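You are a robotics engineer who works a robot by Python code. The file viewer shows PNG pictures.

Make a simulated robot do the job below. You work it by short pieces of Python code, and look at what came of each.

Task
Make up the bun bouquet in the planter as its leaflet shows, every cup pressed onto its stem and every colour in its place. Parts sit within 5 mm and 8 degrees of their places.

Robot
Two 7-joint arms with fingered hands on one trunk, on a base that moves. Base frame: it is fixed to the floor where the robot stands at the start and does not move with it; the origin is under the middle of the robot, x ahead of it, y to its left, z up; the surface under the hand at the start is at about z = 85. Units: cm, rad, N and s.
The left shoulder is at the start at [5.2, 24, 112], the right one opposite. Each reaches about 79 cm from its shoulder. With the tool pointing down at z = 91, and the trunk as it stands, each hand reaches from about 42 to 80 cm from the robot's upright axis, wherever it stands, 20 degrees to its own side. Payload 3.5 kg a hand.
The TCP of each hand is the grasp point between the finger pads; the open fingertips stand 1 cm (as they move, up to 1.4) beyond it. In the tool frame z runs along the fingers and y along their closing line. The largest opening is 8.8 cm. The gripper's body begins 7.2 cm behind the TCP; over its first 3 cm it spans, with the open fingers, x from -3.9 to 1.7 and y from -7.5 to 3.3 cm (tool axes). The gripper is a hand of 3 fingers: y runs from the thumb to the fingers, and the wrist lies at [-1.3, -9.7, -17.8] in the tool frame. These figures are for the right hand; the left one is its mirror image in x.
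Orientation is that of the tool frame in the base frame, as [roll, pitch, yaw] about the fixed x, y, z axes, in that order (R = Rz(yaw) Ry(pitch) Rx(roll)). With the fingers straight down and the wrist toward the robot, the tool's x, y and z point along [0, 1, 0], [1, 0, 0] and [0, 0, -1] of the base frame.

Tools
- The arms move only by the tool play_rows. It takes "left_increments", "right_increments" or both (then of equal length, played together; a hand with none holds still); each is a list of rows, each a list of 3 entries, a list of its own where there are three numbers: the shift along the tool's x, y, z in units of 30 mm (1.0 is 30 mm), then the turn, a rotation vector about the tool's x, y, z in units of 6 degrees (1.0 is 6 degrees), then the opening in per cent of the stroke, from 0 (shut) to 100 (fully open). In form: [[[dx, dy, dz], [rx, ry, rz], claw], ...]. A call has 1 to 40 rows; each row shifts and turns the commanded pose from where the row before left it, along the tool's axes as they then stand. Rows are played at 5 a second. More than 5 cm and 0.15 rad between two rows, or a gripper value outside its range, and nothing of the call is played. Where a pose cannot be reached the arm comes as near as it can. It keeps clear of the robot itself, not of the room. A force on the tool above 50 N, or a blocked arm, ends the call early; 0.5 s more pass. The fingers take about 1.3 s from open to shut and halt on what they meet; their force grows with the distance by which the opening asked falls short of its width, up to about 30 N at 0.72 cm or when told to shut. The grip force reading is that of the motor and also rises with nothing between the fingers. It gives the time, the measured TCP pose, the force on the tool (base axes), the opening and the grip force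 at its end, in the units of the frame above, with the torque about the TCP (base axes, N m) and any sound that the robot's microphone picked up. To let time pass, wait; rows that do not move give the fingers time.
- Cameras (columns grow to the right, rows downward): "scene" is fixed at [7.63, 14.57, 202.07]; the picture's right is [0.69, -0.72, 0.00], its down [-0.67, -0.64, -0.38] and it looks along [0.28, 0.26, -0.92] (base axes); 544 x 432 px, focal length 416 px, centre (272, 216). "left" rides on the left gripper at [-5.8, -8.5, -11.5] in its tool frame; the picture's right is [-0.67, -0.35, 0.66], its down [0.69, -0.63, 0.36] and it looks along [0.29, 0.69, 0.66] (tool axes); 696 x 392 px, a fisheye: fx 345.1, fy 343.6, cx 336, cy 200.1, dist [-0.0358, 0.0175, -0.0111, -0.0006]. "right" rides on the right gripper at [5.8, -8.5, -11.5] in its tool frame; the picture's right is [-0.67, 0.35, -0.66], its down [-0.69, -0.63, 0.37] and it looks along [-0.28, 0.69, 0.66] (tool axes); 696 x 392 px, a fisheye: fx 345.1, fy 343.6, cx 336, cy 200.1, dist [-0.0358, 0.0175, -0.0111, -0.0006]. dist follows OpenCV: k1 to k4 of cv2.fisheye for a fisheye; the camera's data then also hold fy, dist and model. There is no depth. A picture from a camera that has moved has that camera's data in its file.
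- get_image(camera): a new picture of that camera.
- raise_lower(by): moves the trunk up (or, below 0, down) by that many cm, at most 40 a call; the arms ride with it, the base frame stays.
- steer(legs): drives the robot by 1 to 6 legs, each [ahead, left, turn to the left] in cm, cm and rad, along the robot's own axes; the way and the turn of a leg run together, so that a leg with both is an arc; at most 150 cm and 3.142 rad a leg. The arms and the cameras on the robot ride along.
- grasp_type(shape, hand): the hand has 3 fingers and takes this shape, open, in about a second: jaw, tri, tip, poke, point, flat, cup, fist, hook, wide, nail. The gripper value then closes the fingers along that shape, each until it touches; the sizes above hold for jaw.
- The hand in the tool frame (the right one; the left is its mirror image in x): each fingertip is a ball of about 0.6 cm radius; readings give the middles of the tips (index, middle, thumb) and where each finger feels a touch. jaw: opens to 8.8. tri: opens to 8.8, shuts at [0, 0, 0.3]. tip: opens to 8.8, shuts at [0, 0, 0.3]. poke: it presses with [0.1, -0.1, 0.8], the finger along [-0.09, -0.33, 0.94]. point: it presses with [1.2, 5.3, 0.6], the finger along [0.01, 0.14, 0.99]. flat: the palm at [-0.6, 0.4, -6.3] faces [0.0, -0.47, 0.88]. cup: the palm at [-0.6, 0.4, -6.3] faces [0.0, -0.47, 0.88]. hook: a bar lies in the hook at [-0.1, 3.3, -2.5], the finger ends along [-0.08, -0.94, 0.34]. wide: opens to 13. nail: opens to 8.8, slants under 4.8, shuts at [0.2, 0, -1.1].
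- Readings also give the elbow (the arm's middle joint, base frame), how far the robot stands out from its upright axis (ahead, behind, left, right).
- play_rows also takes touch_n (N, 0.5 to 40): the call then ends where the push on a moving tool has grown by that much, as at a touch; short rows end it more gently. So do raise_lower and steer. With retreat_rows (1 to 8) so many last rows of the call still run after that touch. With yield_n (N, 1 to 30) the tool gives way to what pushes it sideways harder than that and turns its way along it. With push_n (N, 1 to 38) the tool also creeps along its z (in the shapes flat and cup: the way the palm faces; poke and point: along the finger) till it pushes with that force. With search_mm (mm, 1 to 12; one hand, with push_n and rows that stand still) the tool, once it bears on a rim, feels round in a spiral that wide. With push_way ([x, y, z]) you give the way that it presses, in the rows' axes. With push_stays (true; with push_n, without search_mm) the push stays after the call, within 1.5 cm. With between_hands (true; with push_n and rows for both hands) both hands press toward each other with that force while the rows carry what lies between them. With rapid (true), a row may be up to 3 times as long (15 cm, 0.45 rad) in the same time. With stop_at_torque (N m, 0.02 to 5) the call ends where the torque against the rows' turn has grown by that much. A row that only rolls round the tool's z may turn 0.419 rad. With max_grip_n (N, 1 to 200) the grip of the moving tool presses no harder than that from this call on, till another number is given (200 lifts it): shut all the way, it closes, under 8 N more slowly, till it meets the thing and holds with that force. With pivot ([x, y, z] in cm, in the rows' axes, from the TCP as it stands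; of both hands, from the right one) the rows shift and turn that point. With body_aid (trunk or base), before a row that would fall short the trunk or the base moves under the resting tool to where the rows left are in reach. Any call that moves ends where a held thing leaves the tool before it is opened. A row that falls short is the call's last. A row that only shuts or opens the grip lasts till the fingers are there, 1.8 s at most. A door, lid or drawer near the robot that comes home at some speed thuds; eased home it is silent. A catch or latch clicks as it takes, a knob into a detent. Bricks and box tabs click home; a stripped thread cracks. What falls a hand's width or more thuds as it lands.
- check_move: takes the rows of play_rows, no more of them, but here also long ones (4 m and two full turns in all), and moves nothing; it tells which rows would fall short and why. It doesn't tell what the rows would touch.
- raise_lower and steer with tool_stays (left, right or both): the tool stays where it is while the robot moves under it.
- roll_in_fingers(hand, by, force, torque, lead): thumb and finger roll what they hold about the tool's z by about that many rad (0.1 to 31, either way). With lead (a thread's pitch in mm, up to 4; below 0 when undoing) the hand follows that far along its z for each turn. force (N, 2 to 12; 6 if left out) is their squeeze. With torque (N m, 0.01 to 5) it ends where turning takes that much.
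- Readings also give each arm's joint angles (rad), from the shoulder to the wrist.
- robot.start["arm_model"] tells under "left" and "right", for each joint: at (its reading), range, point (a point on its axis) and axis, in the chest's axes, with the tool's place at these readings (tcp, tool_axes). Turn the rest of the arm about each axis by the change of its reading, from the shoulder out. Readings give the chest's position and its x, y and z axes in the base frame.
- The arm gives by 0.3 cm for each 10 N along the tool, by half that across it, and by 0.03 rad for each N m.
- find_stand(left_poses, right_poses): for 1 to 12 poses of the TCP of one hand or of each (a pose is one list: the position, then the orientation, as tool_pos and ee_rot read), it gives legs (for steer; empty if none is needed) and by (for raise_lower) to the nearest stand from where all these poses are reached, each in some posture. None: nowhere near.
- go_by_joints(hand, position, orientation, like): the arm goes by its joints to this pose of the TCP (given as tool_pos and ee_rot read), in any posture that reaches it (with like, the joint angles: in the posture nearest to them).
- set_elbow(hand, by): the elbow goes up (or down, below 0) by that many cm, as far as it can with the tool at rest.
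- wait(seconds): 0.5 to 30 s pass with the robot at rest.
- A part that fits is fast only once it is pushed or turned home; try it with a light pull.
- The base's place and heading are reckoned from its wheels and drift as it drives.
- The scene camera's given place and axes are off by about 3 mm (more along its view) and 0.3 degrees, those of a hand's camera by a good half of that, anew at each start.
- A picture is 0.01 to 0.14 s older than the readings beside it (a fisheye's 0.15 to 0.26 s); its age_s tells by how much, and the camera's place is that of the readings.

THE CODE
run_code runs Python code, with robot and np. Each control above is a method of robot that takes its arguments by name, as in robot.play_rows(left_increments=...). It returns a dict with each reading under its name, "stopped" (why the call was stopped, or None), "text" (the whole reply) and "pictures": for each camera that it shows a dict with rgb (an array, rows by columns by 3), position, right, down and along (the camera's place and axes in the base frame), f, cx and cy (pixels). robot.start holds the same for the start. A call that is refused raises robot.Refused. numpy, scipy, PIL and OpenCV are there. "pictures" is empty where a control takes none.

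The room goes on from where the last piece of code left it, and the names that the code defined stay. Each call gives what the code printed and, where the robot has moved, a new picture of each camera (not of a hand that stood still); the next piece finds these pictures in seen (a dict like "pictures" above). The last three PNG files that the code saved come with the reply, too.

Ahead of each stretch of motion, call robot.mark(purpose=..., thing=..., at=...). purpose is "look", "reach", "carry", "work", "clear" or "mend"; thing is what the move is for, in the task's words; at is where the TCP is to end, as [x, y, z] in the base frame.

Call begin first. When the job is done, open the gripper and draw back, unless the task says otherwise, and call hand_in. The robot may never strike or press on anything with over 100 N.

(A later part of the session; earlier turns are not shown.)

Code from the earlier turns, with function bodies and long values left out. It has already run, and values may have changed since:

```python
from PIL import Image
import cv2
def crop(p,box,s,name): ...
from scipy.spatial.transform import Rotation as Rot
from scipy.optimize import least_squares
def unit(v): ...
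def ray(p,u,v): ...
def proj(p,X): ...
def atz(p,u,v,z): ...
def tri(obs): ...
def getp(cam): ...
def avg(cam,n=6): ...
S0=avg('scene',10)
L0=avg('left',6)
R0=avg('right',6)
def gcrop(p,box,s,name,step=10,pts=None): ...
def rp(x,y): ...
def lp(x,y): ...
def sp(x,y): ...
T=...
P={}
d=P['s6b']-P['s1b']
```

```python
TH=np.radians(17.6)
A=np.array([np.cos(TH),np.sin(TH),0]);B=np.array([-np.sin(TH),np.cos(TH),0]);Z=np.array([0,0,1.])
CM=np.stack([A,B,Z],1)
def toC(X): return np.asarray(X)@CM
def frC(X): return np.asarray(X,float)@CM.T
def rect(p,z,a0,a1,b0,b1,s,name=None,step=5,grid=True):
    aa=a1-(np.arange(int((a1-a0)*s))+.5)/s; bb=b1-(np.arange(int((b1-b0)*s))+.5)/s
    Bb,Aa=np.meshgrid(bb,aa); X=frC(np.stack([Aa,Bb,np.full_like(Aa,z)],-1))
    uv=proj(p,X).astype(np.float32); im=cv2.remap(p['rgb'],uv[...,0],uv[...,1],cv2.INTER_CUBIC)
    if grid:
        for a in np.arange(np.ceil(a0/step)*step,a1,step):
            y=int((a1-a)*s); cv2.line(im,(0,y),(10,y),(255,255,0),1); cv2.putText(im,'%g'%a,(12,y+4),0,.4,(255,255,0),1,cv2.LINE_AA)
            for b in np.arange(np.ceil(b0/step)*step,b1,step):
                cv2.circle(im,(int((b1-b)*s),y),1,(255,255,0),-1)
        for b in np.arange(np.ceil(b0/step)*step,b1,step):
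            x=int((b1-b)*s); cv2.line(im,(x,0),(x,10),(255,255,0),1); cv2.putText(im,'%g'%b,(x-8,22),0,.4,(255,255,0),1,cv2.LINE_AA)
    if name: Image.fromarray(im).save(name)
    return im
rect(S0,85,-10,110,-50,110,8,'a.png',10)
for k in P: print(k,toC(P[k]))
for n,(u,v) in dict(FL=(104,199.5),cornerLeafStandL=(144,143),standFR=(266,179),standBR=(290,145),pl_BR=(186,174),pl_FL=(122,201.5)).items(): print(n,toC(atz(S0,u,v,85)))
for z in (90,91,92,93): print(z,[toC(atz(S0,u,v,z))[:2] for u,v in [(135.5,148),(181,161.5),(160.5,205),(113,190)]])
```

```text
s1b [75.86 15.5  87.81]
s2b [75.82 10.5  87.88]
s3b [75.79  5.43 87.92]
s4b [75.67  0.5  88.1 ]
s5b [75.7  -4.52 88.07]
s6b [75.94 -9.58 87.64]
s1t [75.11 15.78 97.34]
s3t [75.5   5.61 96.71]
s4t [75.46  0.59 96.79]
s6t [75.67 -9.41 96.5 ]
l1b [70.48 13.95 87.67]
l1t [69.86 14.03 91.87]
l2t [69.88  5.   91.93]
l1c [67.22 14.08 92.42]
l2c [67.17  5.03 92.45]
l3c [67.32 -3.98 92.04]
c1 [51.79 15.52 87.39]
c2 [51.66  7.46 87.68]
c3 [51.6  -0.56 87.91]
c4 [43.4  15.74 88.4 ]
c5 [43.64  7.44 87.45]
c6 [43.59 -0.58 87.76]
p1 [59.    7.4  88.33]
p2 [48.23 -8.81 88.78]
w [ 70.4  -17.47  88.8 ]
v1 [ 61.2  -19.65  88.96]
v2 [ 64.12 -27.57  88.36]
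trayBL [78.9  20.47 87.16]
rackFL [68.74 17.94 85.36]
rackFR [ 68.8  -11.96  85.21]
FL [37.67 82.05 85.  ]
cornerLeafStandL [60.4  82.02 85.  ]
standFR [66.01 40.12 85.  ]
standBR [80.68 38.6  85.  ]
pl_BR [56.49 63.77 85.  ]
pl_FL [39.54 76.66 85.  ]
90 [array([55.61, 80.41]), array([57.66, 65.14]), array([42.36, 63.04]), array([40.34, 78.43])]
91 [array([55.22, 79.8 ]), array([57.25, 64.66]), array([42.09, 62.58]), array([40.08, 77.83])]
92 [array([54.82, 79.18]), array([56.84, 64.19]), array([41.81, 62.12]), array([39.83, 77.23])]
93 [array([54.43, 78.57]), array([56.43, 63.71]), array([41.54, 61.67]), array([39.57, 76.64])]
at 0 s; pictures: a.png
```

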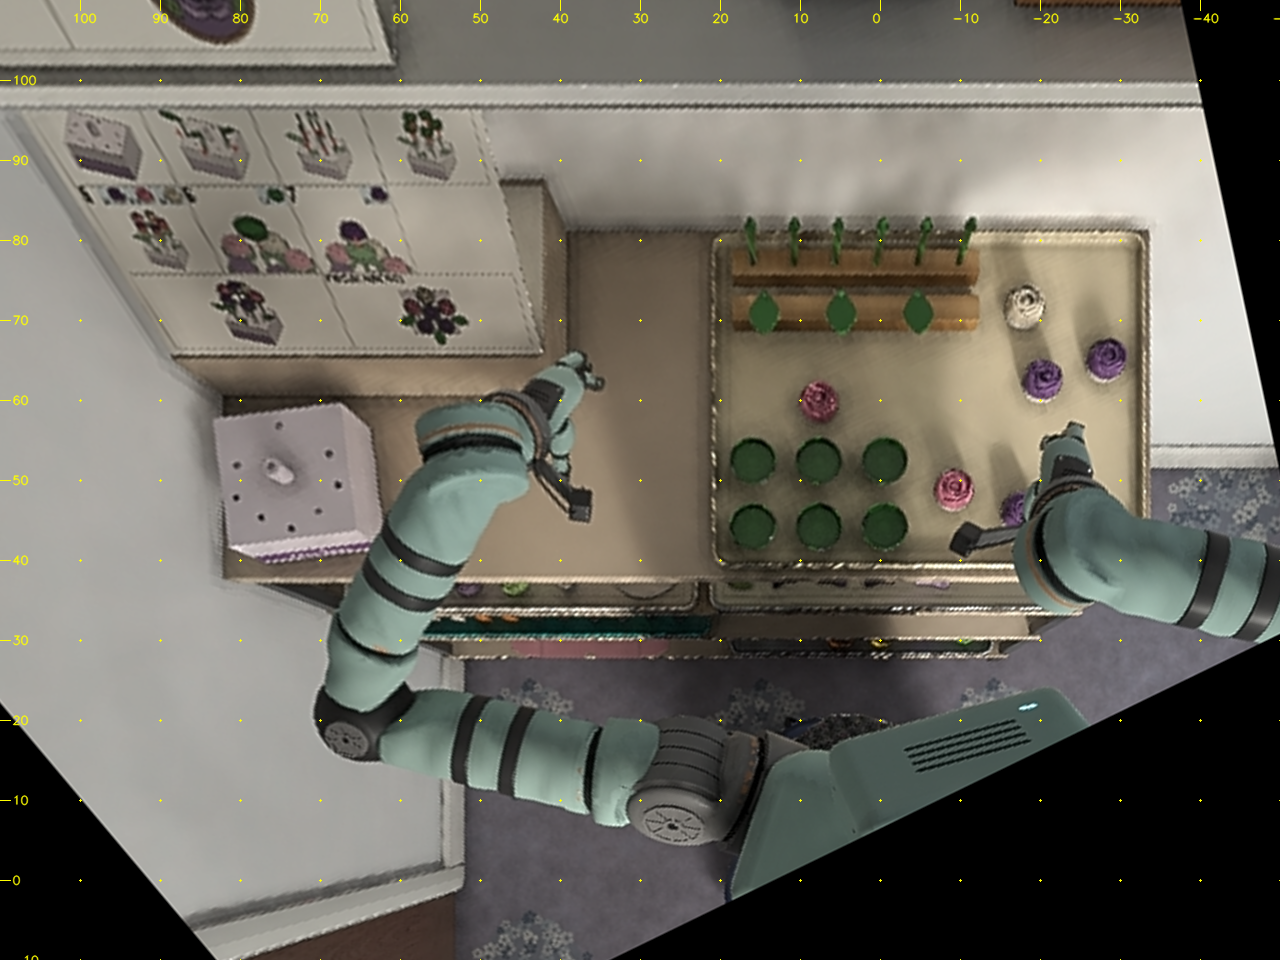

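```python
AM=robot.start['arm_model']
def fk_chest(hand,q):
    m=AM[hand]; R=np.eye(3); t=np.zeros(3); pts=[];axs=[]
    for i in range(7):
        p=np.array(m['point'][i]); a=unit(m['axis'][i])
        pts.append(R@p+t); axs.append(R@a)
        Ri=Rot.from_rotvec(a*(q[i]-m['at'][i])).as_matrix()
        t=t+R@(p-Ri@p); R=R@Ri
    U,_,Vt=np.linalg.svd(np.array(m['tool_axes']).T)
    return R@np.array(m['tcp'])+t, R@(U@Vt), np.array(pts), np.array(axs)
def fk(hand,q,ch):
    cp,cR=ch; p,R,pts,ax=fk_chest(hand,q)
    return cR@p+cp, cR@R, pts@cR.T+cp, ax@cR.T
def chest_of(r): return np.array(r['chest position']),np.array(r['chest axes']).T
st=robot.start
ch0=chest_of(st)
p,R,pts,ax=fk('left',st['left_joint angles'],ch0);print(p,st['left_tool_pos']);print(R);print(pts);print((pts-p)@R)
def ik(hand,p,R,ch,q0,qref=None,w=0.02):
    rg=np.array(AM[hand]['range']); qref=q0 if qref is None else qref
    def f(q):
        pp,RR,_,_=fk(hand,q,ch)
        return np.r_[pp-p,20*Rot.from_matrix(RR@R.T).as_rotvec(),w*(q-qref)]
    s=least_squares(f,np.clip(q0,rg[:,0]+.06,rg[:,1]-.06),bounds=(rg[:,0]+.05,rg[:,1]-.05),xtol=1e-6,ftol=1e-6)
    return s.x,np.linalg.norm(s.fun[:6])
def Rdown(yaw_deg,tilt=0):
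    # yaw: heading of tool y in counter frame (0 = toward the back wall); tilt>0: fingers point forward
    R0_=np.array([[0,1,0],[1,0,0],[0,0,-1.]]).T
    return Rot.from_euler('z',TH+np.radians(yaw_deg)).as_matrix()@Rot.from_euler('y',-np.radians(tilt)).as_matrix()@R0_
def eul(R): return list(Rot.from_matrix(R).as_euler('xyz'))
qL=np.array(st['left_joint angles'])
tests=[((75.8,15.5,94),0),((75.8,-9.6,94),-20),((70,14,90.5),-60),((70,14,90.5),-90),((70,-4,90.5),-90),((70,-4,90.5),90),((43.5,15.5,87),0),((43.5,-.5,87),-20),((64,-27.5,88),-45),((70,-17.5,88),-40),((48,70,100),45),((47,76,97),0),((47,76,97),90),((42,70,97),90),((42,70,97),-60),((48,70,112),45)]
for da,db,dh in [(0,0,0),(7,0,0),(7,5,0),(7,0,-10)]:
    Rz=Rot.from_euler('z',np.radians(dh)).as_matrix(); ch=(Rz@ch0[0]+frC([da,db,0]),Rz@ch0[1]); print('stand',da,db,dh)
    for c,y in tests:
        q,e=ik('left',frC(c),Rdown(y),ch,qL); print(c,y,'err %.2f'%e,q,toC(fk('left',q,ch)[2][3]))
```

```text
[ 34.52  44.02 111.46] [34.81, 44.09, 111.23]
[[ 0.  1.  0.]
 [ 1. -0.  0.]
 [ 0.  0. -1.]]
[[  6.14  17.43 111.48]
 [  5.26  24.1  111.85]
 [  3.71  33.   111.88]
 [  2.38  54.15 113.65]
 [ 10.08  53.09 119.27]
 [ 24.82  45.28 129.23]
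 [ 28.13  45.27 124.84]]
[[-26.61 -28.35  -0.06]
 [-19.94 -29.24  -0.43]
 [-11.04 -30.79  -0.45]
 [ 10.11 -32.15  -2.2 ]
 [  9.07 -24.44  -7.81]
 [  1.27  -9.69 -17.78]
 [  1.26  -6.38 -13.39]]
stand 0 0 0
(75.8, 15.5, 94) 0 err 5.65 [-1.1   2.52  0.93  1.39  1.61 -0.61  1.25] [ 37.14  33.63 123.27]
(75.8, -9.6, 94) -20 err 0.00 [ 1.47  0.27 -0.22  0.61  0.76 -1.42  0.67] [ 43.     9.76 107.02]
(70, 14, 90.5) -60 err 4.83 [-1.1   2.52  0.82  1.39  2.81 -0.48 -0.76] [ 37.13  33.85 123.03]
(70, 14, 90.5) -90 err 8.39 [-1.1   2.52  0.89  1.37  2.81 -0.72 -1.08] [ 37.14  33.72 123.17]
(70, -4, 90.5) -90 err 0.00 [ 1.39  0.35  0.12  0.53  1.41 -1.88 -0.61] [ 43.82  13.73 105.56]
(70, -4, 90.5) 90 err 21.71 [-1.1   2.52  1.18  1.7   1.95 -1.26  2.95] [ 37.09  33.23 123.85]
(43.5, 15.5, 87) 0 err 0.76 [-1.1   2.32  0.86  2.46  1.03 -1.3   2.42] [ 34.06  38.92 122.79]
(43.5, -0.5, 87) -20 err 5.07 [-1.1   2.52  1.05  2.36  0.99 -0.99  2.15] [ 37.13  33.42 123.54]
(64, -27.5, 88) -45 err 0.00 [ 1.58 -0.07 -0.26  0.32  0.74 -1.11  0.34] [ 37.56   0.3  107.7 ]
(70, -17.5, 88) -40 err 0.00 [ 1.38  0.14 -0.23  0.65  0.81 -1.3   0.37] [ 40.83   7.3  103.18]
(48, 70, 100) 45 err 0.00 [-0.56  1.36  1.05  1.22  1.54 -1.5   0.85] [ 15.58  51.4  110.24]
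(47, 76, 97) 0 err 1.51 [ 0.31  1.53  1.52  0.2   1.03 -1.7  -0.66] [ 25.44  48.81 113.05]
(47, 76, 97) 90 err 0.00 [-0.36  1.62  0.48  0.83  1.53 -1.54  1.59] [ 22.15  49.93 113.91]
(42, 70, 97) 90 err 0.00 [-0.75  1.36  0.99  1.41  1.49 -1.86  1.93] [ 13.53  51.61 111.78]
(42, 70, 97) -60 err 2.99 [ 0.32  1.54  1.54  0.2   1.55 -2.63 -0.96] [ 25.37  48.82 113.37]
(48, 70, 112) 45 err 0.00 [-0.62  1.57  1.33  1.02  1.68 -1.78  0.84] [ 18.89  50.6  116.07]
stand 7 0 0
(75.8, 15.5, 94) 0 err 1.03 [-1.1   2.52  0.99  1.51  1.6  -0.81  1.39] [ 44.14  33.53 123.39]
(75.8, -9.6, 94) -20 err 14.96 [-1.1   2.52  1.17  1.77  1.23 -0.56  1.48] [ 44.09  33.24 123.82]
(70, 14, 90.5) -60 err 0.73 [-1.1   2.49  0.82  1.48  2.81 -0.52 -0.73] [ 43.79  34.54 123.02]
(70, 14, 90.5) -90 err 0.00 [ 0.87  0.6   0.23  1.32  2.04 -2.45 -0.13] [45.93 27.52 95.29]
(70, -4, 90.5) -90 err 0.00 [ 1.07  0.34  0.02  1.2   1.65 -2.13 -0.16] [47.64 17.16 96.63]
(70, -4, 90.5) 90 err 19.26 [-1.1   2.52  1.2   1.76  2.05 -1.32  2.95] [ 44.08  33.2  123.89]
(43.5, 15.5, 87) 0 err 5.87 [-1.1   2.43  0.89  2.46  1.25 -1.32  2.42] [ 42.87  36.11 123.1 ]
(43.5, -0.5, 87) -20 err 6.13 [-1.1   2.52  1.08  2.46  1.07 -1.03  2.18] [ 44.12  33.37 123.62]
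(64, -27.5, 88) -45 err 26.07 [-1.1   2.52  1.2   2.05  0.86 -0.38  1.55] [ 44.08  33.2  123.9 ]
(70, -17.5, 88) -40 err 20.00 [-1.1   2.52  1.12  1.92  0.96 -0.37  1.45] [ 44.11  33.31 123.71]
(48, 70, 100) 45 err 0.00 [-0.64  1.15  1.26  1.44  1.54 -1.66  0.85] [ 17.01  51.14 106.89]
(47, 76, 97) 0 err 0.00 [-0.32  1.47  1.18  0.37  1.99 -1.74 -0.56] [ 26.87  50.69 111.62]
(47, 76, 97) 90 err 0.00 [-0.73  1.38  0.98  1.15  1.43 -1.67  1.66] [ 21.24  51.56 112.  ]
(42, 70, 97) 90 err 0.00 [-0.81  1.13  1.16  1.62  1.46 -1.97  1.9 ] [ 14.22  51.08 108.72]
(42, 70, 97) -60 err 1.27 [-0.13  1.54  1.36  0.19  2.32 -2.81 -0.84] [ 29.01  50.04 113.35]
(48, 70, 112) 45 err 0.00 [-0.71  1.37  1.55  1.26  1.72 -1.97  0.91] [ 20.55  51.6  112.98]
stand 7 5 0
(75.8, 15.5, 94) 0 err 3.52 [-1.1   2.52  1.04  1.59  1.49 -0.82  1.53] [ 44.13  38.43 123.52]
(75.8, -9.6, 94) -20 err 0.00 [ 1.33  0.2  -0.3   1.    0.8  -1.71  0.99] [ 48.38  14.42 102.14]
(70, 14, 90.5) -60 err 1.89 [-1.1   2.52  0.88  1.55  2.66 -0.43 -0.59] [ 44.14  38.73 123.16]
(70, 14, 90.5) -90 err 5.01 [-1.1   2.52  0.93  1.52  2.81 -0.69 -1.02] [ 44.14  38.63 123.27]
(70, -4, 90.5) -90 err 0.00 [ 1.15  0.27 -0.02  1.09  1.54 -2.01 -0.2 ] [47.9  18.94 98.08]
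(70, -4, 90.5) 90 err 22.43 [-1.1   2.52  1.22  1.79  2.04 -1.25  2.95] [ 44.07  38.17 123.96]
(43.5, 15.5, 87) 0 err 4.80 [-1.1   2.52  1.    2.46  1.31 -1.36  2.5 ] [ 44.14  38.51 123.42]
(43.5, -0.5, 87) -20 err 9.19 [-1.1   2.52  1.13  2.46  1.04 -0.98  2.19] [ 44.11  38.29 123.74]
(64, -27.5, 88) -45 err 0.00 [ 1.47 -0.16 -0.36  0.6   0.67 -1.29  0.64] [ 42.28   4.21 104.06]
(70, -17.5, 88) -40 err 0.00 [ 1.27  0.06 -0.34  0.95  0.77 -1.49  0.67] [45.62 11.37 99.47]
(48, 70, 100) 45 err 0.00 [-0.64  1.08  1.26  1.68  1.55 -1.78  1.06] [ 15.62  55.74 105.56]
(47, 76, 97) 0 err 0.00 [-0.41  1.17  1.33  1.02  1.93 -1.84 -0.17] [ 20.9   55.81 105.  ]
(47, 76, 97) 90 err 0.00 [-0.76  1.3   1.04  1.43  1.46 -1.87  1.88] [ 18.98  56.62 110.87]
(42, 70, 97) 90 err 0.00 [-0.89  1.11  1.17  1.83  1.56 -2.08  2.12] [ 12.81  55.92 109.67]
(42, 70, 97) -60 err 0.11 [-0.51  1.29  1.21  0.84  2.81 -2.61 -0.59] [ 21.7   56.33 108.38]
(48, 70, 112) 45 err 0.00 [-0.72  1.31  1.55  1.51  1.8  -2.08  1.15] [ 18.97  56.65 111.95]
stand 7 0 -10
(75.8, 15.5, 94) 0 err 0.00 [-1.1   2.24  0.97  1.65  1.52 -0.92  1.47] [ 46.2  34.3 122.8]
(75.8, -9.6, 94) -20 err 7.79 [-1.1   2.52  1.09  1.67  1.38 -0.68  1.47] [ 49.35  26.4  123.64]
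(70, 14, 90.5) -60 err 0.00 [ 0.41  0.91  0.29  1.74  1.8  -1.86  0.18] [43.59 34.44 94.8 ]
(70, 14, 90.5) -90 err 0.00 [ 0.6   0.81  0.35  1.49  2.17 -2.36 -0.1 ] [46.71 29.72 94.64]
(70, -4, 90.5) -90 err 4.22 [-1.1   2.52  0.92  1.55  2.81 -0.56 -0.93] [ 49.42  26.68 123.25]
(70, -4, 90.5) 90 err 2.50 [ 2.08  0.55 -2.52  1.06  2.81 -1.72  2.95] [ 51.6    4.96 122.74]
(43.5, 15.5, 87) 0 err 8.78 [-1.1   2.14  0.8   2.46  1.3  -1.27  2.23] [ 44.57  37.06 121.99]
(43.5, -0.5, 87) -20 err 4.95 [-1.1   2.52  1.04  2.46  1.21 -1.2   2.32] [ 49.38  26.48 123.52]
(64, -27.5, 88) -45 err 19.18 [-1.1   2.52  1.13  1.96  0.96 -0.44  1.56] [ 49.33  26.35 123.73]
(70, -17.5, 88) -40 err 12.93 [-1.1   2.52  1.04  1.84  1.07 -0.44  1.45] [ 49.38  26.49 123.51]
(48, 70, 100) 45 err 0.00 [-0.78  0.96  1.48  1.39  1.54 -1.68  0.74] [ 19.21  48.43 106.  ]
(47, 76, 97) 0 err 0.84 [-0.67  1.4   1.65  0.2   1.88 -1.75 -0.71] [ 29.98  48.28 113.43]
(47, 76, 97) 90 err 0.00 [-0.9   1.17  1.21  1.12  1.37 -1.65  1.54] [ 22.94  49.23 111.02]
(42, 70, 97) 90 err 0.00 [-0.9   0.9   1.34  1.59  1.4  -1.96  1.75] [ 15.95  48.09 106.95]
(42, 70, 97) -60 err 2.29 [-0.73  1.41  1.46  0.2   2.6  -2.64 -1.03] [ 30.07  48.25 113.73]
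(48, 70, 112) 45 err 0.00 [-0.93  1.18  1.77  1.22  1.72 -1.95  0.81] [ 22.23  49.27 112.97]
at 0 s; pictures: none, as the robot has not moved
```

```python
last=robot.start
def pose(hand,r=None):
    r=last if r is None else r
    return np.array(r[hand+'_tool_pos'],float),Rot.from_euler('xyz',r[hand+'_ee_rot']).as_matrix()
def torows(p0,R0_,seq):
    rows=[];p,R=p0,R0_
    for p1,R1,c in seq:
        rows.append([list(map(float,R.T@(p1-p)/3)),list(map(float,Rot.from_matrix(R.T@R1).as_rotvec()/np.radians(6))),float(c)]); p,R=p1,R1
    return rows
def chk(seq,hand='left'):
    p,R=pose(hand)
    r=robot.check_move(**{hand+'_increments':torows(p,R,[(frC(c),Rdown(y) if np.isscalar(y) else y,50) for c,y in seq])})
    return r['text']
for name,seq in dict(
 leaf1=[((62,14,102),40),((70,14,100),90),((70,14,90),90)],
 leaf2=[((62,14,102),40),((70,5,100),90),((70,5,90),90)],
 leaf3=[((62,14,102),-40),((70,-4,100),-90),((70,-4,90),-90)],
 stem6=[((62,14,102),-20),((75.7,-9.5,104),-20),((75.7,-9.5,94),-20)],
 cup4=[((43.5,15.5,100),-20),((43.5,15.5,87),-20)],
 bunfar=[((60,10,100),-20),((64,-27.5,97),-45),((64,-27.5,87.5),-45)],
 bunw=[((60,10,100),-20),((70.4,-17.5,97),-35),((70.4,-17.5,87.5),-35)],
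 plL=[((47,76,110),25),((47,76,95),25)],
 plF=[((42,70,110),97),((42,70,95),97)],
 plR=[((46,64,110),-10),((46,64,95),-10)],
 plB=[((54,71,115),10),((54,71,100),10)]).items():
    print(name,chk(seq))
for z in (92,92.5,93):
    H=np.array([toC(atz(S0,u,v,z)) for u,v in [(156,159.5),(166.8,175.7),(151,192.5),(130.5,185.5),(133.7,165.3),(163.4,187),(138.1,193.7),(126.5,175.3)]])
    c=H[:5].mean(0);print(z,c,np.hypot(*(H-c)[:,:2].T),np.degrees(np.arctan2((H-c)[:,1],(H-c)[:,0])))
print([toC(atz(S0,144.8,170.6,z)) for z in (94,95,96,97)])
```

```text
leaf1 every row is in reach
left fingertips at the last pose, as now bent (base frame): [[61.3, 39.3, 90.1], [59.9, 38.9, 90.0], [63.8, 29.7, 90.2]]
leaf2 every row is in reach
left fingertips at the last pose, as now bent (base frame): [[64.0, 30.7, 90.1], [62.6, 30.3, 90.0], [66.5, 21.1, 90.2]]
leaf3 every row is in reach
left fingertips at the last pose, as now bent (base frame): [[68.8, 12.5, 90.1], [70.1, 12.8, 90.0], [66.2, 22.0, 90.2]]
stem6 every row is in reach
left fingertips at the last pose, as now bent (base frame): [[79.7, 13.1, 94.1], [79.9, 14.5, 94.0], [69.9, 14.0, 94.2]]
cup4 left hand would fall short: row 2 (row 2: joint 1, 4 at its end (1 is at the shoulder); short by 10.9 cm and 0.0 rad; another posture of the arm reaches the last pose; with body_aid the robot looks for a place from which the rows are in reach)
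left fingertips at the last pose, as now bent (base frame): [[41.5, 27.1, 87.1], [41.6, 28.5, 87.0], [31.6, 28.0, 87.2]]
bunfar every row is in reach
left fingertips at the last pose, as now bent (base frame): [[73.3, -9.6, 87.6], [74.0, -8.4, 87.5], [64.7, -4.6, 87.7]]
bunw every row is in reach
left fingertips at the last pose, as now bent (base frame): [[76.8, 2.6, 87.6], [77.3, 3.9, 87.5], [67.5, 6.0, 87.7]]
plL left hand would fall short: row 1 (row 1: the arm is stretched; short by 0.8 cm and 0.017 rad; another posture of the arm reaches the last pose; with body_aid the robot looks for a place from which the rows are in reach)
left fingertips at the last pose, as now bent (base frame): [[25.5, 89.5, 95.1], [24.6, 90.6, 95.0], [17.8, 83.1, 95.2]]
plF every row is in reach
left fingertips at the last pose, as now bent (base frame): [[17.0, 83.9, 95.1], [15.7, 83.4, 95.0], [20.7, 74.7, 95.2]]
plR every row is in reach
left fingertips at the last pose, as now bent (base frame): [[29.1, 74.9, 95.1], [29.0, 76.3, 95.0], [19.3, 74.1, 95.2]]
plB left hand would fall short: row 1, 2 (row 1: the arm is stretched; short by 4.2 cm and 0.052 rad; another posture of the arm reaches the last pose; with body_aid the robot looks for a place from which the rows are in reach)
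left fingertips at the last pose, as now bent (base frame): [[34.3, 85.7, 100.1], [33.7, 87.0, 100.0], [25.3, 81.5, 100.2]]
92 [48.35 70.68 92.  ] [5.82 5.73 5.84 5.73 5.77 6.36 6.35 6.31] [   6.76  -64.57 -137.81  151.31   78.78 -100.88 -173.34  115.2 ]
92.5 [48.18 70.41 92.5 ] [5.79 5.7  5.81 5.7  5.74 6.33 6.33 6.28] [   6.76  -64.57 -137.81  151.31   78.78 -100.88 -173.34  115.2 ]
93 [48.02 70.14 93.  ] [5.76 5.67 5.79 5.68 5.72 6.3  6.3  6.25] [   6.76  -64.57 -137.81  151.31   78.78 -100.88 -173.34  115.2 ]
[array([48.71, 71.24, 94.  ]), array([48.37, 70.69, 95.  ]), array([48.03, 70.13, 96.  ]), array([47.69, 69.58, 97.  ])]
at 0 s; pictures: scene
```

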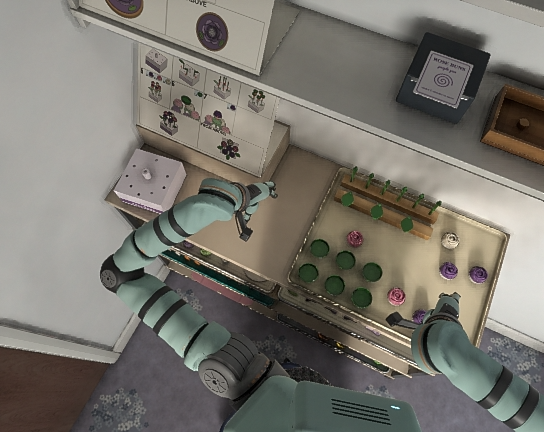

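```python
def lines_x(ps,as_):
    M=[np.eye(3)-np.outer(a,a) for a in as_]; return np.linalg.solve(sum(M),sum(m@p for m,p in zip(M,ps)))
class Arm:
    def __init__(s,hand):
        m=AM[hand]; s.at=np.array(m['at']); s.rg=np.array(m['range']); s.p=np.array(m['point']); s.a=np.array([unit(a) for a in m['axis']])
        s.S=lines_x(s.p[:3],s.a[:3]); s.W=lines_x(s.p[4:],s.a[4:]); U,_,Vt=np.linalg.svd(np.array(m['tool_axes']).T); s.R=U@Vt
        s.wt=s.R.T@(s.W-np.array(m['tcp']))
        s.q4=np.linspace(0.2,2.513,300); s.Wq=Rot.from_rotvec(np.outer(s.q4-s.at[3],s.a[3])).apply(s.W-s.p[3])+s.p[3]-s.S
        s.d=np.linalg.norm(s.Wq,axis=1)
    def dec(s,Rm,i,sign):
        a1,a2,a3=s.a[i:i+3]
        v=Rm@a3
        c1=a1@(a3-a2*(a2@a3)); c2=a1@np.cross(a2,a3); c0=(a1@a2)*(a2@a3)
        t2=np.arctan2(c2,c1)+sign*np.arccos(np.clip((v@a1-c0)/np.hypot(c1,c2),-1,1))
        R2=Rot.from_rotvec(np.outer(t2,a2)).as_matrix(); u=R2@a3
        t1=np.arctan2(np.cross(u,v)@a1,(u*v).sum(1)-(u@a1)*(v@a1))
        R3=np.swapaxes(Rot.from_rotvec(np.outer(t1,a1)).as_matrix()@R2,1,2)@Rm
        t3=Rot.from_matrix(R3).as_rotvec()@a3
        q=np.stack([t1,t2,t3],1)+s.at[i:i+3]; mid=s.rg[i:i+3].mean(1)
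        return (q-mid+np.pi)%(2*np.pi)-np.pi+mid
    def sols(s,p,R,ch,n=72,sg=(-1,-1)):
        cp,cR=ch; p=cR.T@(p-cp); R=cR.T@R; w=p+R@s.wt-s.S; d=np.linalg.norm(w)
        if d>s.d.max() or d<s.d.min(): return None
        q4=np.interp(-d,-s.d,s.q4); R4=Rot.from_rotvec((q4-s.at[3])*s.a[3]); w0=R4.apply(s.W-s.p[3])+s.p[3]-s.S
        Ra=Rot.align_vectors([w],[w0])[0]
        Rs=(Rot.from_rotvec(np.outer(np.linspace(0,2*np.pi,n,endpoint=False),unit(w)))*Ra).as_matrix()
        Rw=np.swapaxes(Rs@R4.as_matrix(),1,2)@R@s.R.T
        q=np.c_[s.dec(Rs,0,sg[0]),np.full(n,q4),s.dec(Rw,4,sg[1])]
        el=(Rs@(s.p[3]-s.S)+s.S)@cR.T+cp
        mg=np.minimum(q-s.rg[:,0],s.rg[:,1]-q).min(1)
        return q,el,mg
AL=Arm('left');AR=Arm('right');print(AL.S,AL.wt,AL.d.max(),AL.d.min())
p,R=pose('left')
for sg in [(1,1),(1,-1),(-1,1),(-1,-1)]:
    q,el,mg=AL.sols(p,R,ch0,360,sg); i=np.argmin(np.linalg.norm(el-st['left_elbow'],axis=1)); print(sg,q[i])
```

```text
[ 3.13 23.41  0.89] [  1.26  -9.69 -17.78] 59.373666743199664 23.326082112631834
(1, 1) [ 2.67  2.24 -1.89  2.12 -2.07  1.84  2.97]
(1, -1) [ 2.67  2.24 -1.89  2.12  2.24 -1.84  0.99]
(-1, 1) [-0.47  1.5   1.26  2.12 -2.07  1.84  2.97]
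(-1, -1) [-0.47  1.5   1.26  2.12  2.24 -1.84  0.99]
at 0 s; pictures: none, as the robot has not moved
```

```python
def valid(hand,q,R,ch):
    return np.linalg.norm(Rot.from_matrix(fk(hand,q,ch)[1]@R.T).as_rotvec())<0.03
def best(c,y,ch,zmin=103,zmax=128):
    R=Rdown(y) if np.isscalar(y) else y
    s=AL.sols(frC(c),R,ch)
    if s is None: return -1,None,None
    q,el,mg=s; mg=np.minimum(mg,1.87-q[:,1]); mg=np.minimum(mg,(q[:,3]-0.25)); e=toC(el)
    mg=np.where((e[:,2]>zmin)&(e[:,2]<zmax)&(e[:,1]<72),mg,-1)
    i=np.argmax(mg)
    if mg[i]>0 and not valid('left',q[i],R,ch): return -.5,q[i],e[i]
    return mg[i],q[i],e[i]
need=dict(leaf1=[((70,14,91),90)],leaf2=[((70,5,91),90)],leaf3=[((70,-4,91),-90)],
 stem1=[((75.7,15.5,94),y) for y in (0,20)],stem6=[((75.7,-9.5,94),y) for y in (0,-20)],
 cup4=[((43.5,15.5,87),y) for y in (0,-45,45,-90)],cup6=[((43.5,-.5,87),y) for y in (0,-45,45,-90)],
 bfar=[((64,-27.5,87.5),y) for y in (-45,-20)],bw=[((70.4,-17.5,87.5),y) for y in (-35,)],bn=[((47,-17,87.5),y) for y in (-60,-30,0)],
 plL=[((45.5,76.2,96),25)],plF=[((42,69.6,96),97)],plR=[((47,64,96),-10)],plB=[((54,71,108),7)],plC=[((48.2,70.4,114),45)],plBL=[((49.3,76,108),79)])
def standch(da,db,dh,dz=0):
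    Rz=Rot.from_euler('z',np.radians(dh)).as_matrix(); return (Rz@ch0[0]+frC([da,db,dz]),Rz@ch0[1])
print(list(need))
res=[]
for da in (0,4,8):
  for db in (-4,0,4,8):
    for dh in (-10,0,10,17.6):
      for dz in (0,6):
        ch=standch(da,db,dh,dz); m=np.array([max(best(c,y,ch)[0] for c,y in v) for v in need.values()]); res.append((m.min(),da,db,dh,dz,m))
res.sort(key=lambda t:-t[0])
for r_ in res[:14]: print(r_[1:5],r_[5])
print([r_[5] for r_ in res if r_[1:5]==(0,0,0,0)])
```

```text
['leaf1', 'leaf2', 'leaf3', 'stem1', 'stem6', 'cup4', 'cup6', 'bfar', 'bw', 'bn', 'plL', 'plF', 'plR', 'plB', 'plC', 'plBL']
(4, 0, -10, 6) [0.39 0.4  0.81 0.94 0.87 0.21 0.35 0.66 0.8  0.56 0.45 0.7  0.82 0.28 0.64 0.59]
(4, 0, 0, 0) [0.35 0.33 0.51 0.96 0.53 0.23 0.42 0.28 0.51 0.67 0.61 0.87 0.74 0.19 0.67 0.58]
(4, 4, -10, 6) [0.36 0.4  0.72 0.96 0.72 0.19 0.48 0.32 0.6  0.71 0.82 0.63 0.65 0.63 0.61 0.71]
(8, 0, 0, 6) [0.25 0.27 0.8  0.97 0.82 0.18 0.42 0.52 0.72 0.64 0.71 0.75 0.82 0.58 0.7  0.74]
(4, 4, -10, 0) [0.37 0.36 0.78 0.81 0.75 0.1  0.4  0.47 0.7  0.64 0.57 0.69 0.52 0.49 0.57 0.56]
(8, 0, -10, 6) [0.33 0.38 1.01 0.81 1.1  0.09 0.28 0.88 1.03 0.48 0.56 0.58 0.71 0.5  0.64 0.69]
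(8, 0, 0, 0) [0.26 0.27 0.86 0.87 0.85 0.09 0.34 0.63 0.82 0.57 0.73 0.79 0.58 0.44 0.67 0.63]
(8, 4, 0, 0) [0.27 0.26 0.76 0.93 0.68 0.07 0.48 0.23 0.6  0.72 0.64 0.72 0.61 0.62 0.8  0.78]
(8, 4, -10, 6) [0.33 0.35 1.   0.84 0.98 0.06 0.41 0.63 0.86 0.63 0.79 0.56 0.54 0.72 0.57 0.74]
(8, 8, -10, 6) [0.37 0.34 0.9  0.85 0.81 0.06 0.56 0.21 0.64 0.79 0.58 0.58 0.46 0.73 0.67 0.81]
(0, -4, -10, 0) [ 0.56  0.52  0.6   0.81  0.74  0.32  0.26  0.74  0.79  0.49 -1.    0.75  0.51 -1.    0.15 -1.  ]
(0, -4, -10, 6) [ 0.6   0.51  0.53  1.    0.7   0.4   0.34  0.64  0.69  0.56 -1.    0.9   0.49 -1.    0.43 -1.  ]
(0, -4, 0, 0) [ 0.41 -1.   -1.    0.83  0.24  0.42  0.41  0.21  0.33  0.68 -1.    0.92  0.6  -1.    0.28 -1.  ]
(0, -4, 0, 6) [ 0.3  -1.   -1.    0.8   0.14  0.49  0.49 -1.    0.09  0.75 -1.    0.92  0.59 -1.    0.53 -1.  ]
[array([ 0.24, -1.  , -1.  ,  0.82, -1.  ,  0.39,  0.46, -1.  , -1.  ,  0.8 ,  0.44,  0.91,  0.69, -1.  ,  0.65,  0.29])]
at 0 s; pictures: none, as the robot has not moved
```

```python
gcrop(R0,(520,0,696,130),6,'a.png')
gcrop(S0,(180,220,430,400),4.5,'b.png')
for nm,(u,v) in dict(shelf_low=(300,96),shelf_top=(300,87)).items():
    print(nm,[toC(atz(S0,u,v,z)) for z in (120,125,130,135,140)])
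for z in (10,20,30): print(z,toC(atz(R0,45,338,z)),toC(atz(R0,110,375,z)),toC(atz(L0,652,300,z)),toC(atz(L0,690,250,z)),toC(atz(S0,305,362,z)))
```

```text
shelf_low [array([ 73.66,  34.19, 120.  ]), array([ 69.89,  32.82, 125.  ]), array([ 66.11,  31.44, 130.  ]), array([ 62.33,  30.06, 135.  ]), array([ 58.56,  28.68, 140.  ])]
shelf_top [array([ 76.13,  35.32, 120.  ]), array([ 72.21,  33.87, 125.  ]), array([ 68.28,  32.42, 130.  ]), array([ 64.35,  30.98, 135.  ]), array([ 60.43,  29.53, 140.  ])]
10 [26.19  9.38 10.  ] [ 24.25 -14.47  10.  ] [23.54  8.27 10.  ] [ 17.6  -11.37  10.  ] [27.82  3.43 10.  ]
20 [26.72  8.27 20.  ] [ 24.95 -13.54  20.  ] [24.7  10.07 20.  ] [19.28 -7.82 20.  ] [26.98  3.85 20.  ]
30 [27.24  7.17 30.  ] [ 25.64 -12.6   30.  ] [25.85 11.88 30.  ] [20.96 -4.28 30.  ] [26.14  4.28 30.  ]
at 0 s; pictures: a.png, b.png
```

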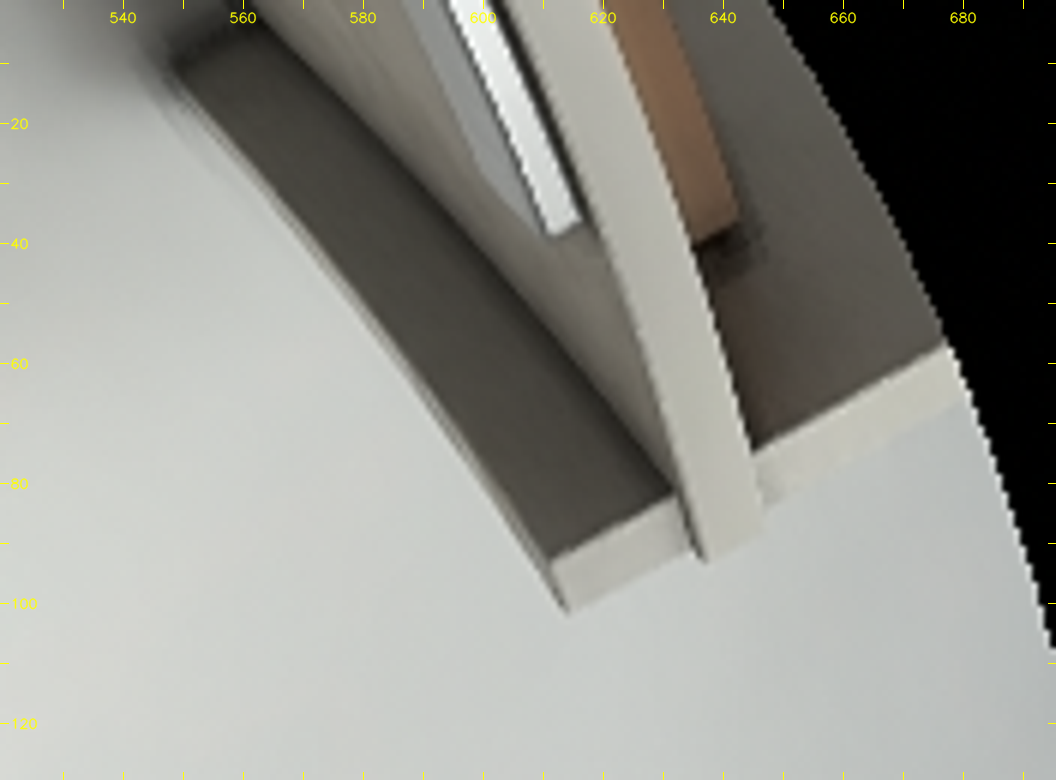

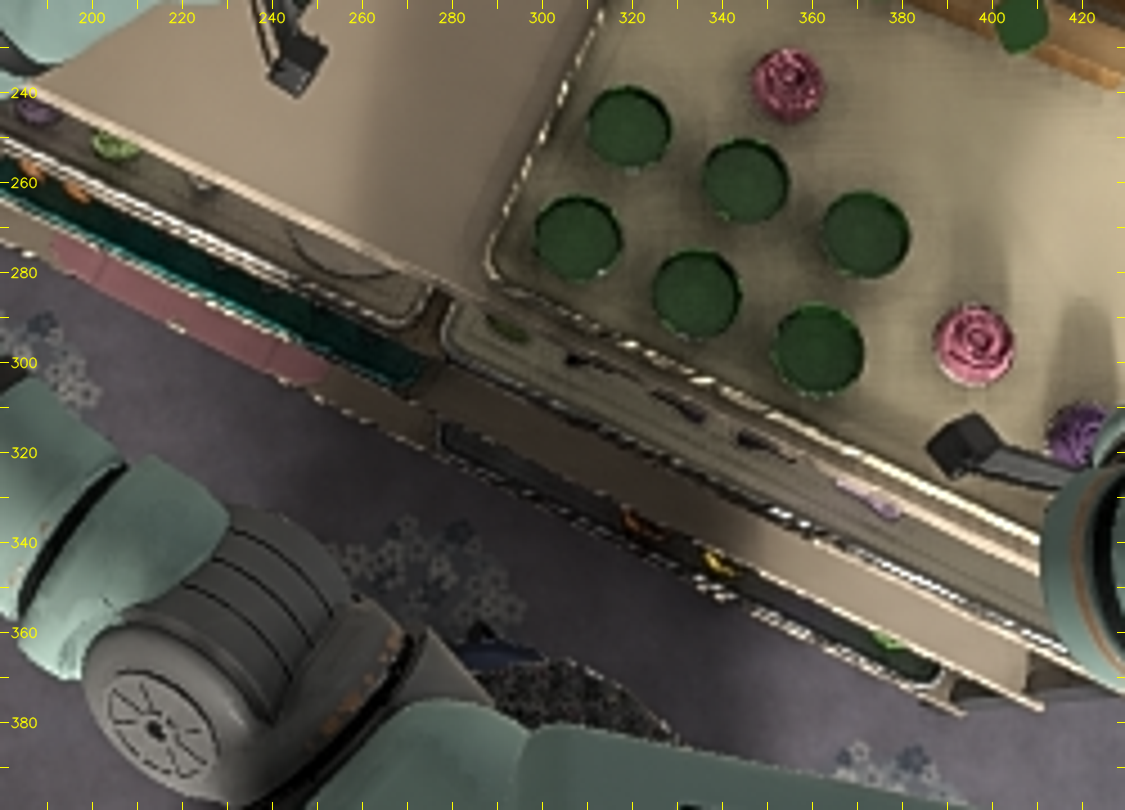

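```python
def az_int(o1,o2):
    P_=[];D=[]
    for p,u,v in (o1,o2):
        P_.append(toC(p['position'])[[0,2]]);D.append(toC(ray(p,u,v))[[0,2]])
    t=np.linalg.solve(np.c_[D[0],-D[1]],P_[1]-P_[0]); return P_[0]+t[0]*D[0]
print(az_int((S0,300,96),(R0,637,93)),az_int((S0,300,87),(R0,647,88)))
o=toC(R0['position'])
for u,v in [(637,93),(614,101),(549,10),(611,39),(592,0)]:
    d=toC(ray(R0,u,v)); print((u,v),[o+d*(a-o[0])/d[0] for a in (62,70,81)])
for s_ in [(4.5,2,-5,5),(4.5,2,-7,5),(5,3,-8,3),(4.5,2,-5,0)]:
    ch=standch(*s_); print(s_)
    for k,v in need.items():
        m,q,e=max((best(c,y,ch) for c,y in v),key=lambda t:t[0]); print('  ',k,'%.2f'%m,q,e)
```

```text
[ 61.24 136.45] [ 61.77 138.29]
(637, 93) [array([ 62.  , -36.16, 136.71]), array([ 70.  , -44.95, 139.38]), array([ 81.  , -57.05, 143.05])]
(614, 101) [array([ 62.  , -35.5 , 133.18]), array([ 70.  , -44.12, 134.9 ]), array([ 81.  , -55.97, 137.26])]
(549, 10) [array([ 62.  , -20.85, 130.6 ]), array([ 70.  , -25.52, 131.62]), array([ 81.  , -31.94, 133.02])]
(611, 39) [array([ 62.  , -27.31, 135.6 ]), array([ 70.  , -33.72, 137.96]), array([ 81.  , -42.53, 141.22])]
(592, 0) [array([ 62.  , -22.21, 135.37]), array([ 70.  , -27.25, 137.68]), array([ 81.  , -34.17, 140.86])]
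(4.5, 2, -5, 5)
   leaf1 0.33 [ 1.87 -0.05  2.23  1.07 -2.02 -1.41  1.98] [ 41.36   0.9  116.81]
   leaf2 0.37 [ 1.38 -0.04  0.8   0.74 -0.31 -2.4   2.59] [ 41.68   4.59 106.12]
   leaf3 0.66 [ 1.22  0.67 -0.65  0.91  1.96 -1.49 -0.49] [ 47.9   22.36 107.55]
   stem1 0.99 [ 0.84  0.88 -0.26  1.45  1.09 -1.7   1.2 ] [ 43.81  33.07 103.62]
   stem6 0.67 [ 1.38  0.53 -0.8   0.92  1.13 -1.37  1.03] [ 48.07  16.49 109.67]
   cup4 0.21 [-0.11  1.14 -0.    2.3   1.8  -1.28 -0.28] [ 27.55  48.19 104.59]
   cup6 0.46 [ 1.66  0.62 -1.72  2.05  2.09 -2.27 -2.46] [ 48.99  16.14 116.56]
   bfar 0.31 [ 1.43  0.06 -0.69  0.56  0.95 -1.1   0.61] [ 41.63   3.73 107.44]
   bw 0.57 [ 1.31  0.32 -0.75  0.82  1.01 -1.19  0.77] [ 45.47  11.7  105.86]
   bn 0.69 [ 1.27  0.49 -1.22  1.82  1.11 -1.81  1.98] [ 46.64  16.7  105.39]
   plL 0.74 [ 0.09  1.04  1.78  0.99  0.98 -1.91 -0.14] [ 28.81  47.34 103.8 ]
   plF 0.73 [ 0.94  0.78  1.84  1.61 -0.53 -1.6   0.44] [ 43.78  33.04 103.55]
   plR 0.72 [-0.43  0.9   1.3   1.37  1.93 -1.84 -0.15] [ 17.44  49.16 103.78]
   plB 0.54 [ 0.37  1.33  1.58  0.84  1.13 -2.22 -0.06] [ 34.33  47.69 112.34]
   plC 0.64 [ 1.61  1.23  1.58  1.32 -0.52 -1.85 -0.38] [ 44.57  37.48 122.75]
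   plBL 0.68 [ 0.8   1.19  1.58  1.09 -0.15 -1.86  0.56] [ 40.36  42.67 111.2 ]
(4.5, 2, -7, 5)
   leaf1 0.34 [ 1.87 -0.04  2.23  1.13 -2.01 -1.38  1.94] [ 41.54  -0.14 116.9 ]
   leaf2 0.37 [ 1.33 -0.03  0.78  0.83 -0.26 -2.45  2.58] [ 41.63   3.97 104.88]
   leaf3 0.73 [ 1.17  0.73 -0.63  0.98  1.96 -1.48 -0.46] [ 48.41  23.03 107.2 ]
   stem1 0.96 [ 0.77  0.91 -0.2   1.49  1.1  -1.71  1.21] [ 44.01  33.21 103.33]
   stem6 0.74 [ 1.34  0.6  -0.8   0.99  1.14 -1.39  1.08] [ 48.86  17.13 109.38]
   cup4 0.19 [-0.2   1.12  0.08  2.32  1.8  -1.28 -0.29] [ 27.25  47.97 104.57]
   cup6 0.43 [ 1.57  0.66 -1.64  2.08  2.14 -2.41 -2.36] [ 49.73  16.61 114.65]
   bfar 0.43 [ 1.39  0.14 -0.75  0.68  0.98 -1.15  0.7 ] [ 43.07   4.73 106.61]
   bw 0.65 [ 1.27  0.39 -0.76  0.9   1.02 -1.22  0.83] [ 46.4   12.41 105.46]
   bn 0.66 [ 1.25  0.53 -1.21  1.86  1.11 -1.83  2.01] [ 47.34  16.5  105.32]
   plL 0.72 [-0.01  1.04  1.81  0.97  1.05 -1.88 -0.13] [ 28.24  47.41 104.06]
   plF 0.68 [ 0.91  0.82  1.89  1.61 -0.53 -1.59  0.42] [ 44.34  33.02 103.75]
   plR 0.68 [-0.47  0.88  1.35  1.36  1.94 -1.85 -0.16] [ 17.9   48.64 103.79]
   plB 0.53 [ 0.02  1.34  1.58  0.82  1.4  -2.1  -0.01] [ 31.74  48.89 112.47]
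   plC 0.64 [-0.43  1.23  1.62  1.31  1.52 -2.2   0.9 ] [ 24.57  50.95 112.  ]
   plBL 0.65 [ 0.54  1.22  1.58  1.08  0.13 -1.96  0.71] [ 38.33  44.2  109.78]
(5, 3, -8, 3)
   leaf1 0.33 [ 1.9  -0.07  2.19  1.19 -1.97 -1.42  1.91] [ 41.26  -0.51 115.64]
   leaf2 0.35 [ 1.35 -0.05  0.81  0.89 -0.28 -2.51  2.59] [ 41.78   3.6  103.29]
   leaf3 0.80 [ 1.19  0.78 -0.66  1.05  1.99 -1.48 -0.39] [ 49.54  24.31 106.21]
   stem1 0.87 [ 0.89  0.96 -0.37  1.51  1.18 -1.99  1.77] [ 46.64  32.99 104.07]
   stem6 0.79 [ 1.37  0.63 -0.83  1.04  1.2  -1.44  1.14] [ 50.01  17.94 108.63]
   cup4 0.13 [-0.22  1.16  0.13  2.38  1.81 -1.28 -0.21] [ 28.81  49.06 103.85]
   cup6 0.41 [ 1.67  0.66 -1.67  2.1   2.21 -2.36 -2.36] [ 50.42  15.89 115.29]
   bfar 0.49 [ 1.42  0.17 -0.8   0.74  1.04 -1.2   0.77] [ 44.37   5.51 105.63]
   bw 0.71 [ 1.3   0.43 -0.8   0.96  1.07 -1.27  0.9 ] [ 47.75  13.32 104.58]
   bn 0.64 [ 1.33  0.54 -1.24  1.87  1.2  -1.86  2.08] [ 48.79  16.03 105.49]
   plL 0.79 [-0.36  0.99  1.6   1.06  1.43 -1.76  0.05] [ 22.82  50.04 103.38]
   plF 0.67 [ 0.99  0.86  1.9   1.67 -0.61 -1.57  0.32] [ 46.52  33.21 104.01]
   plR 0.58 [-0.57  0.87  1.38  1.42  2.01 -1.83 -0.11] [ 17.1   49.89 103.21]
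   plB 0.54 [-0.24  1.33  1.58  0.89  1.64 -2.07  0.09] [ 29.9   50.78 111.34]
   plC 0.59 [ 2.04  1.28  1.48  1.33 -0.93 -1.6  -0.58] [ 44.5   36.31 127.6 ]
   plBL 0.63 [ 0.45  1.24  1.58  1.13  0.26 -2.09  0.79] [ 38.41  45.58 107.96]
(4.5, 2, -5, 0)
   leaf1 0.33 [ 1.93 -0.07  2.14  1.12 -1.94 -1.52  1.93] [ 40.71   0.24 113.61]
   leaf2 0.35 [ 1.46 -0.05  0.88  0.8  -0.36 -2.49  2.56] [ 41.74   3.44 103.26]
   leaf3 0.71 [ 1.31  0.74 -0.72  0.96  2.07 -1.53 -0.4 ] [ 48.71  23.19 105.54]
   stem1 0.87 [ 1.04  0.96 -0.46  1.43  1.24 -2.    1.74] [ 46.21  32.3  103.44]
   stem6 0.69 [ 1.48  0.59 -0.88  0.94  1.27 -1.44  1.08] [ 48.82  16.9  107.99]
   cup4 0.15 [-0.12  1.33  0.1   2.37  1.93 -1.21 -0.22] [ 29.45  49.5  104.91]
   cup6 0.40 [ 1.73  0.68 -1.61  2.11  2.29 -2.41 -2.39] [ 49.12  17.18 114.12]
   bfar 0.43 [ 1.51  0.15 -0.83  0.68  1.13 -1.21  0.73] [ 43.45   4.99 104.89]
   bw 0.66 [ 1.4   0.41 -0.84  0.91  1.15 -1.28  0.86] [ 46.91  12.73 103.86]
   bn 0.64 [ 1.45  0.56 -1.26  1.88  1.29 -1.83  2.06] [ 48.29  16.2  105.8 ]
   plL 0.75 [-0.37  1.1   1.5   1.    1.49 -1.75  0.09] [ 21.78  50.79 103.12]
   plF 0.76 [ 1.15  0.88  1.8   1.62 -0.73 -1.55  0.32] [ 46.18  33.04 104.31]
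   plR 0.55 [-0.61  1.    1.33  1.38  2.07 -1.79 -0.09] [ 16.27  50.88 103.31]
   plB 0.41 [ 0.63  1.46  1.58  0.73  0.91 -2.29 -0.09] [ 35.99  47.12 112.22]
   plC 0.63 [ 2.25  1.24  1.45  1.21 -1.14 -1.51 -0.52] [ 41.22  36.02 127.64]
   plBL 0.58 [ 1.33  1.29  1.58  1.   -0.72 -1.63  0.33] [ 42.97  40.51 114.5 ]
at 0 s; pictures: none, as the robot has not moved
```

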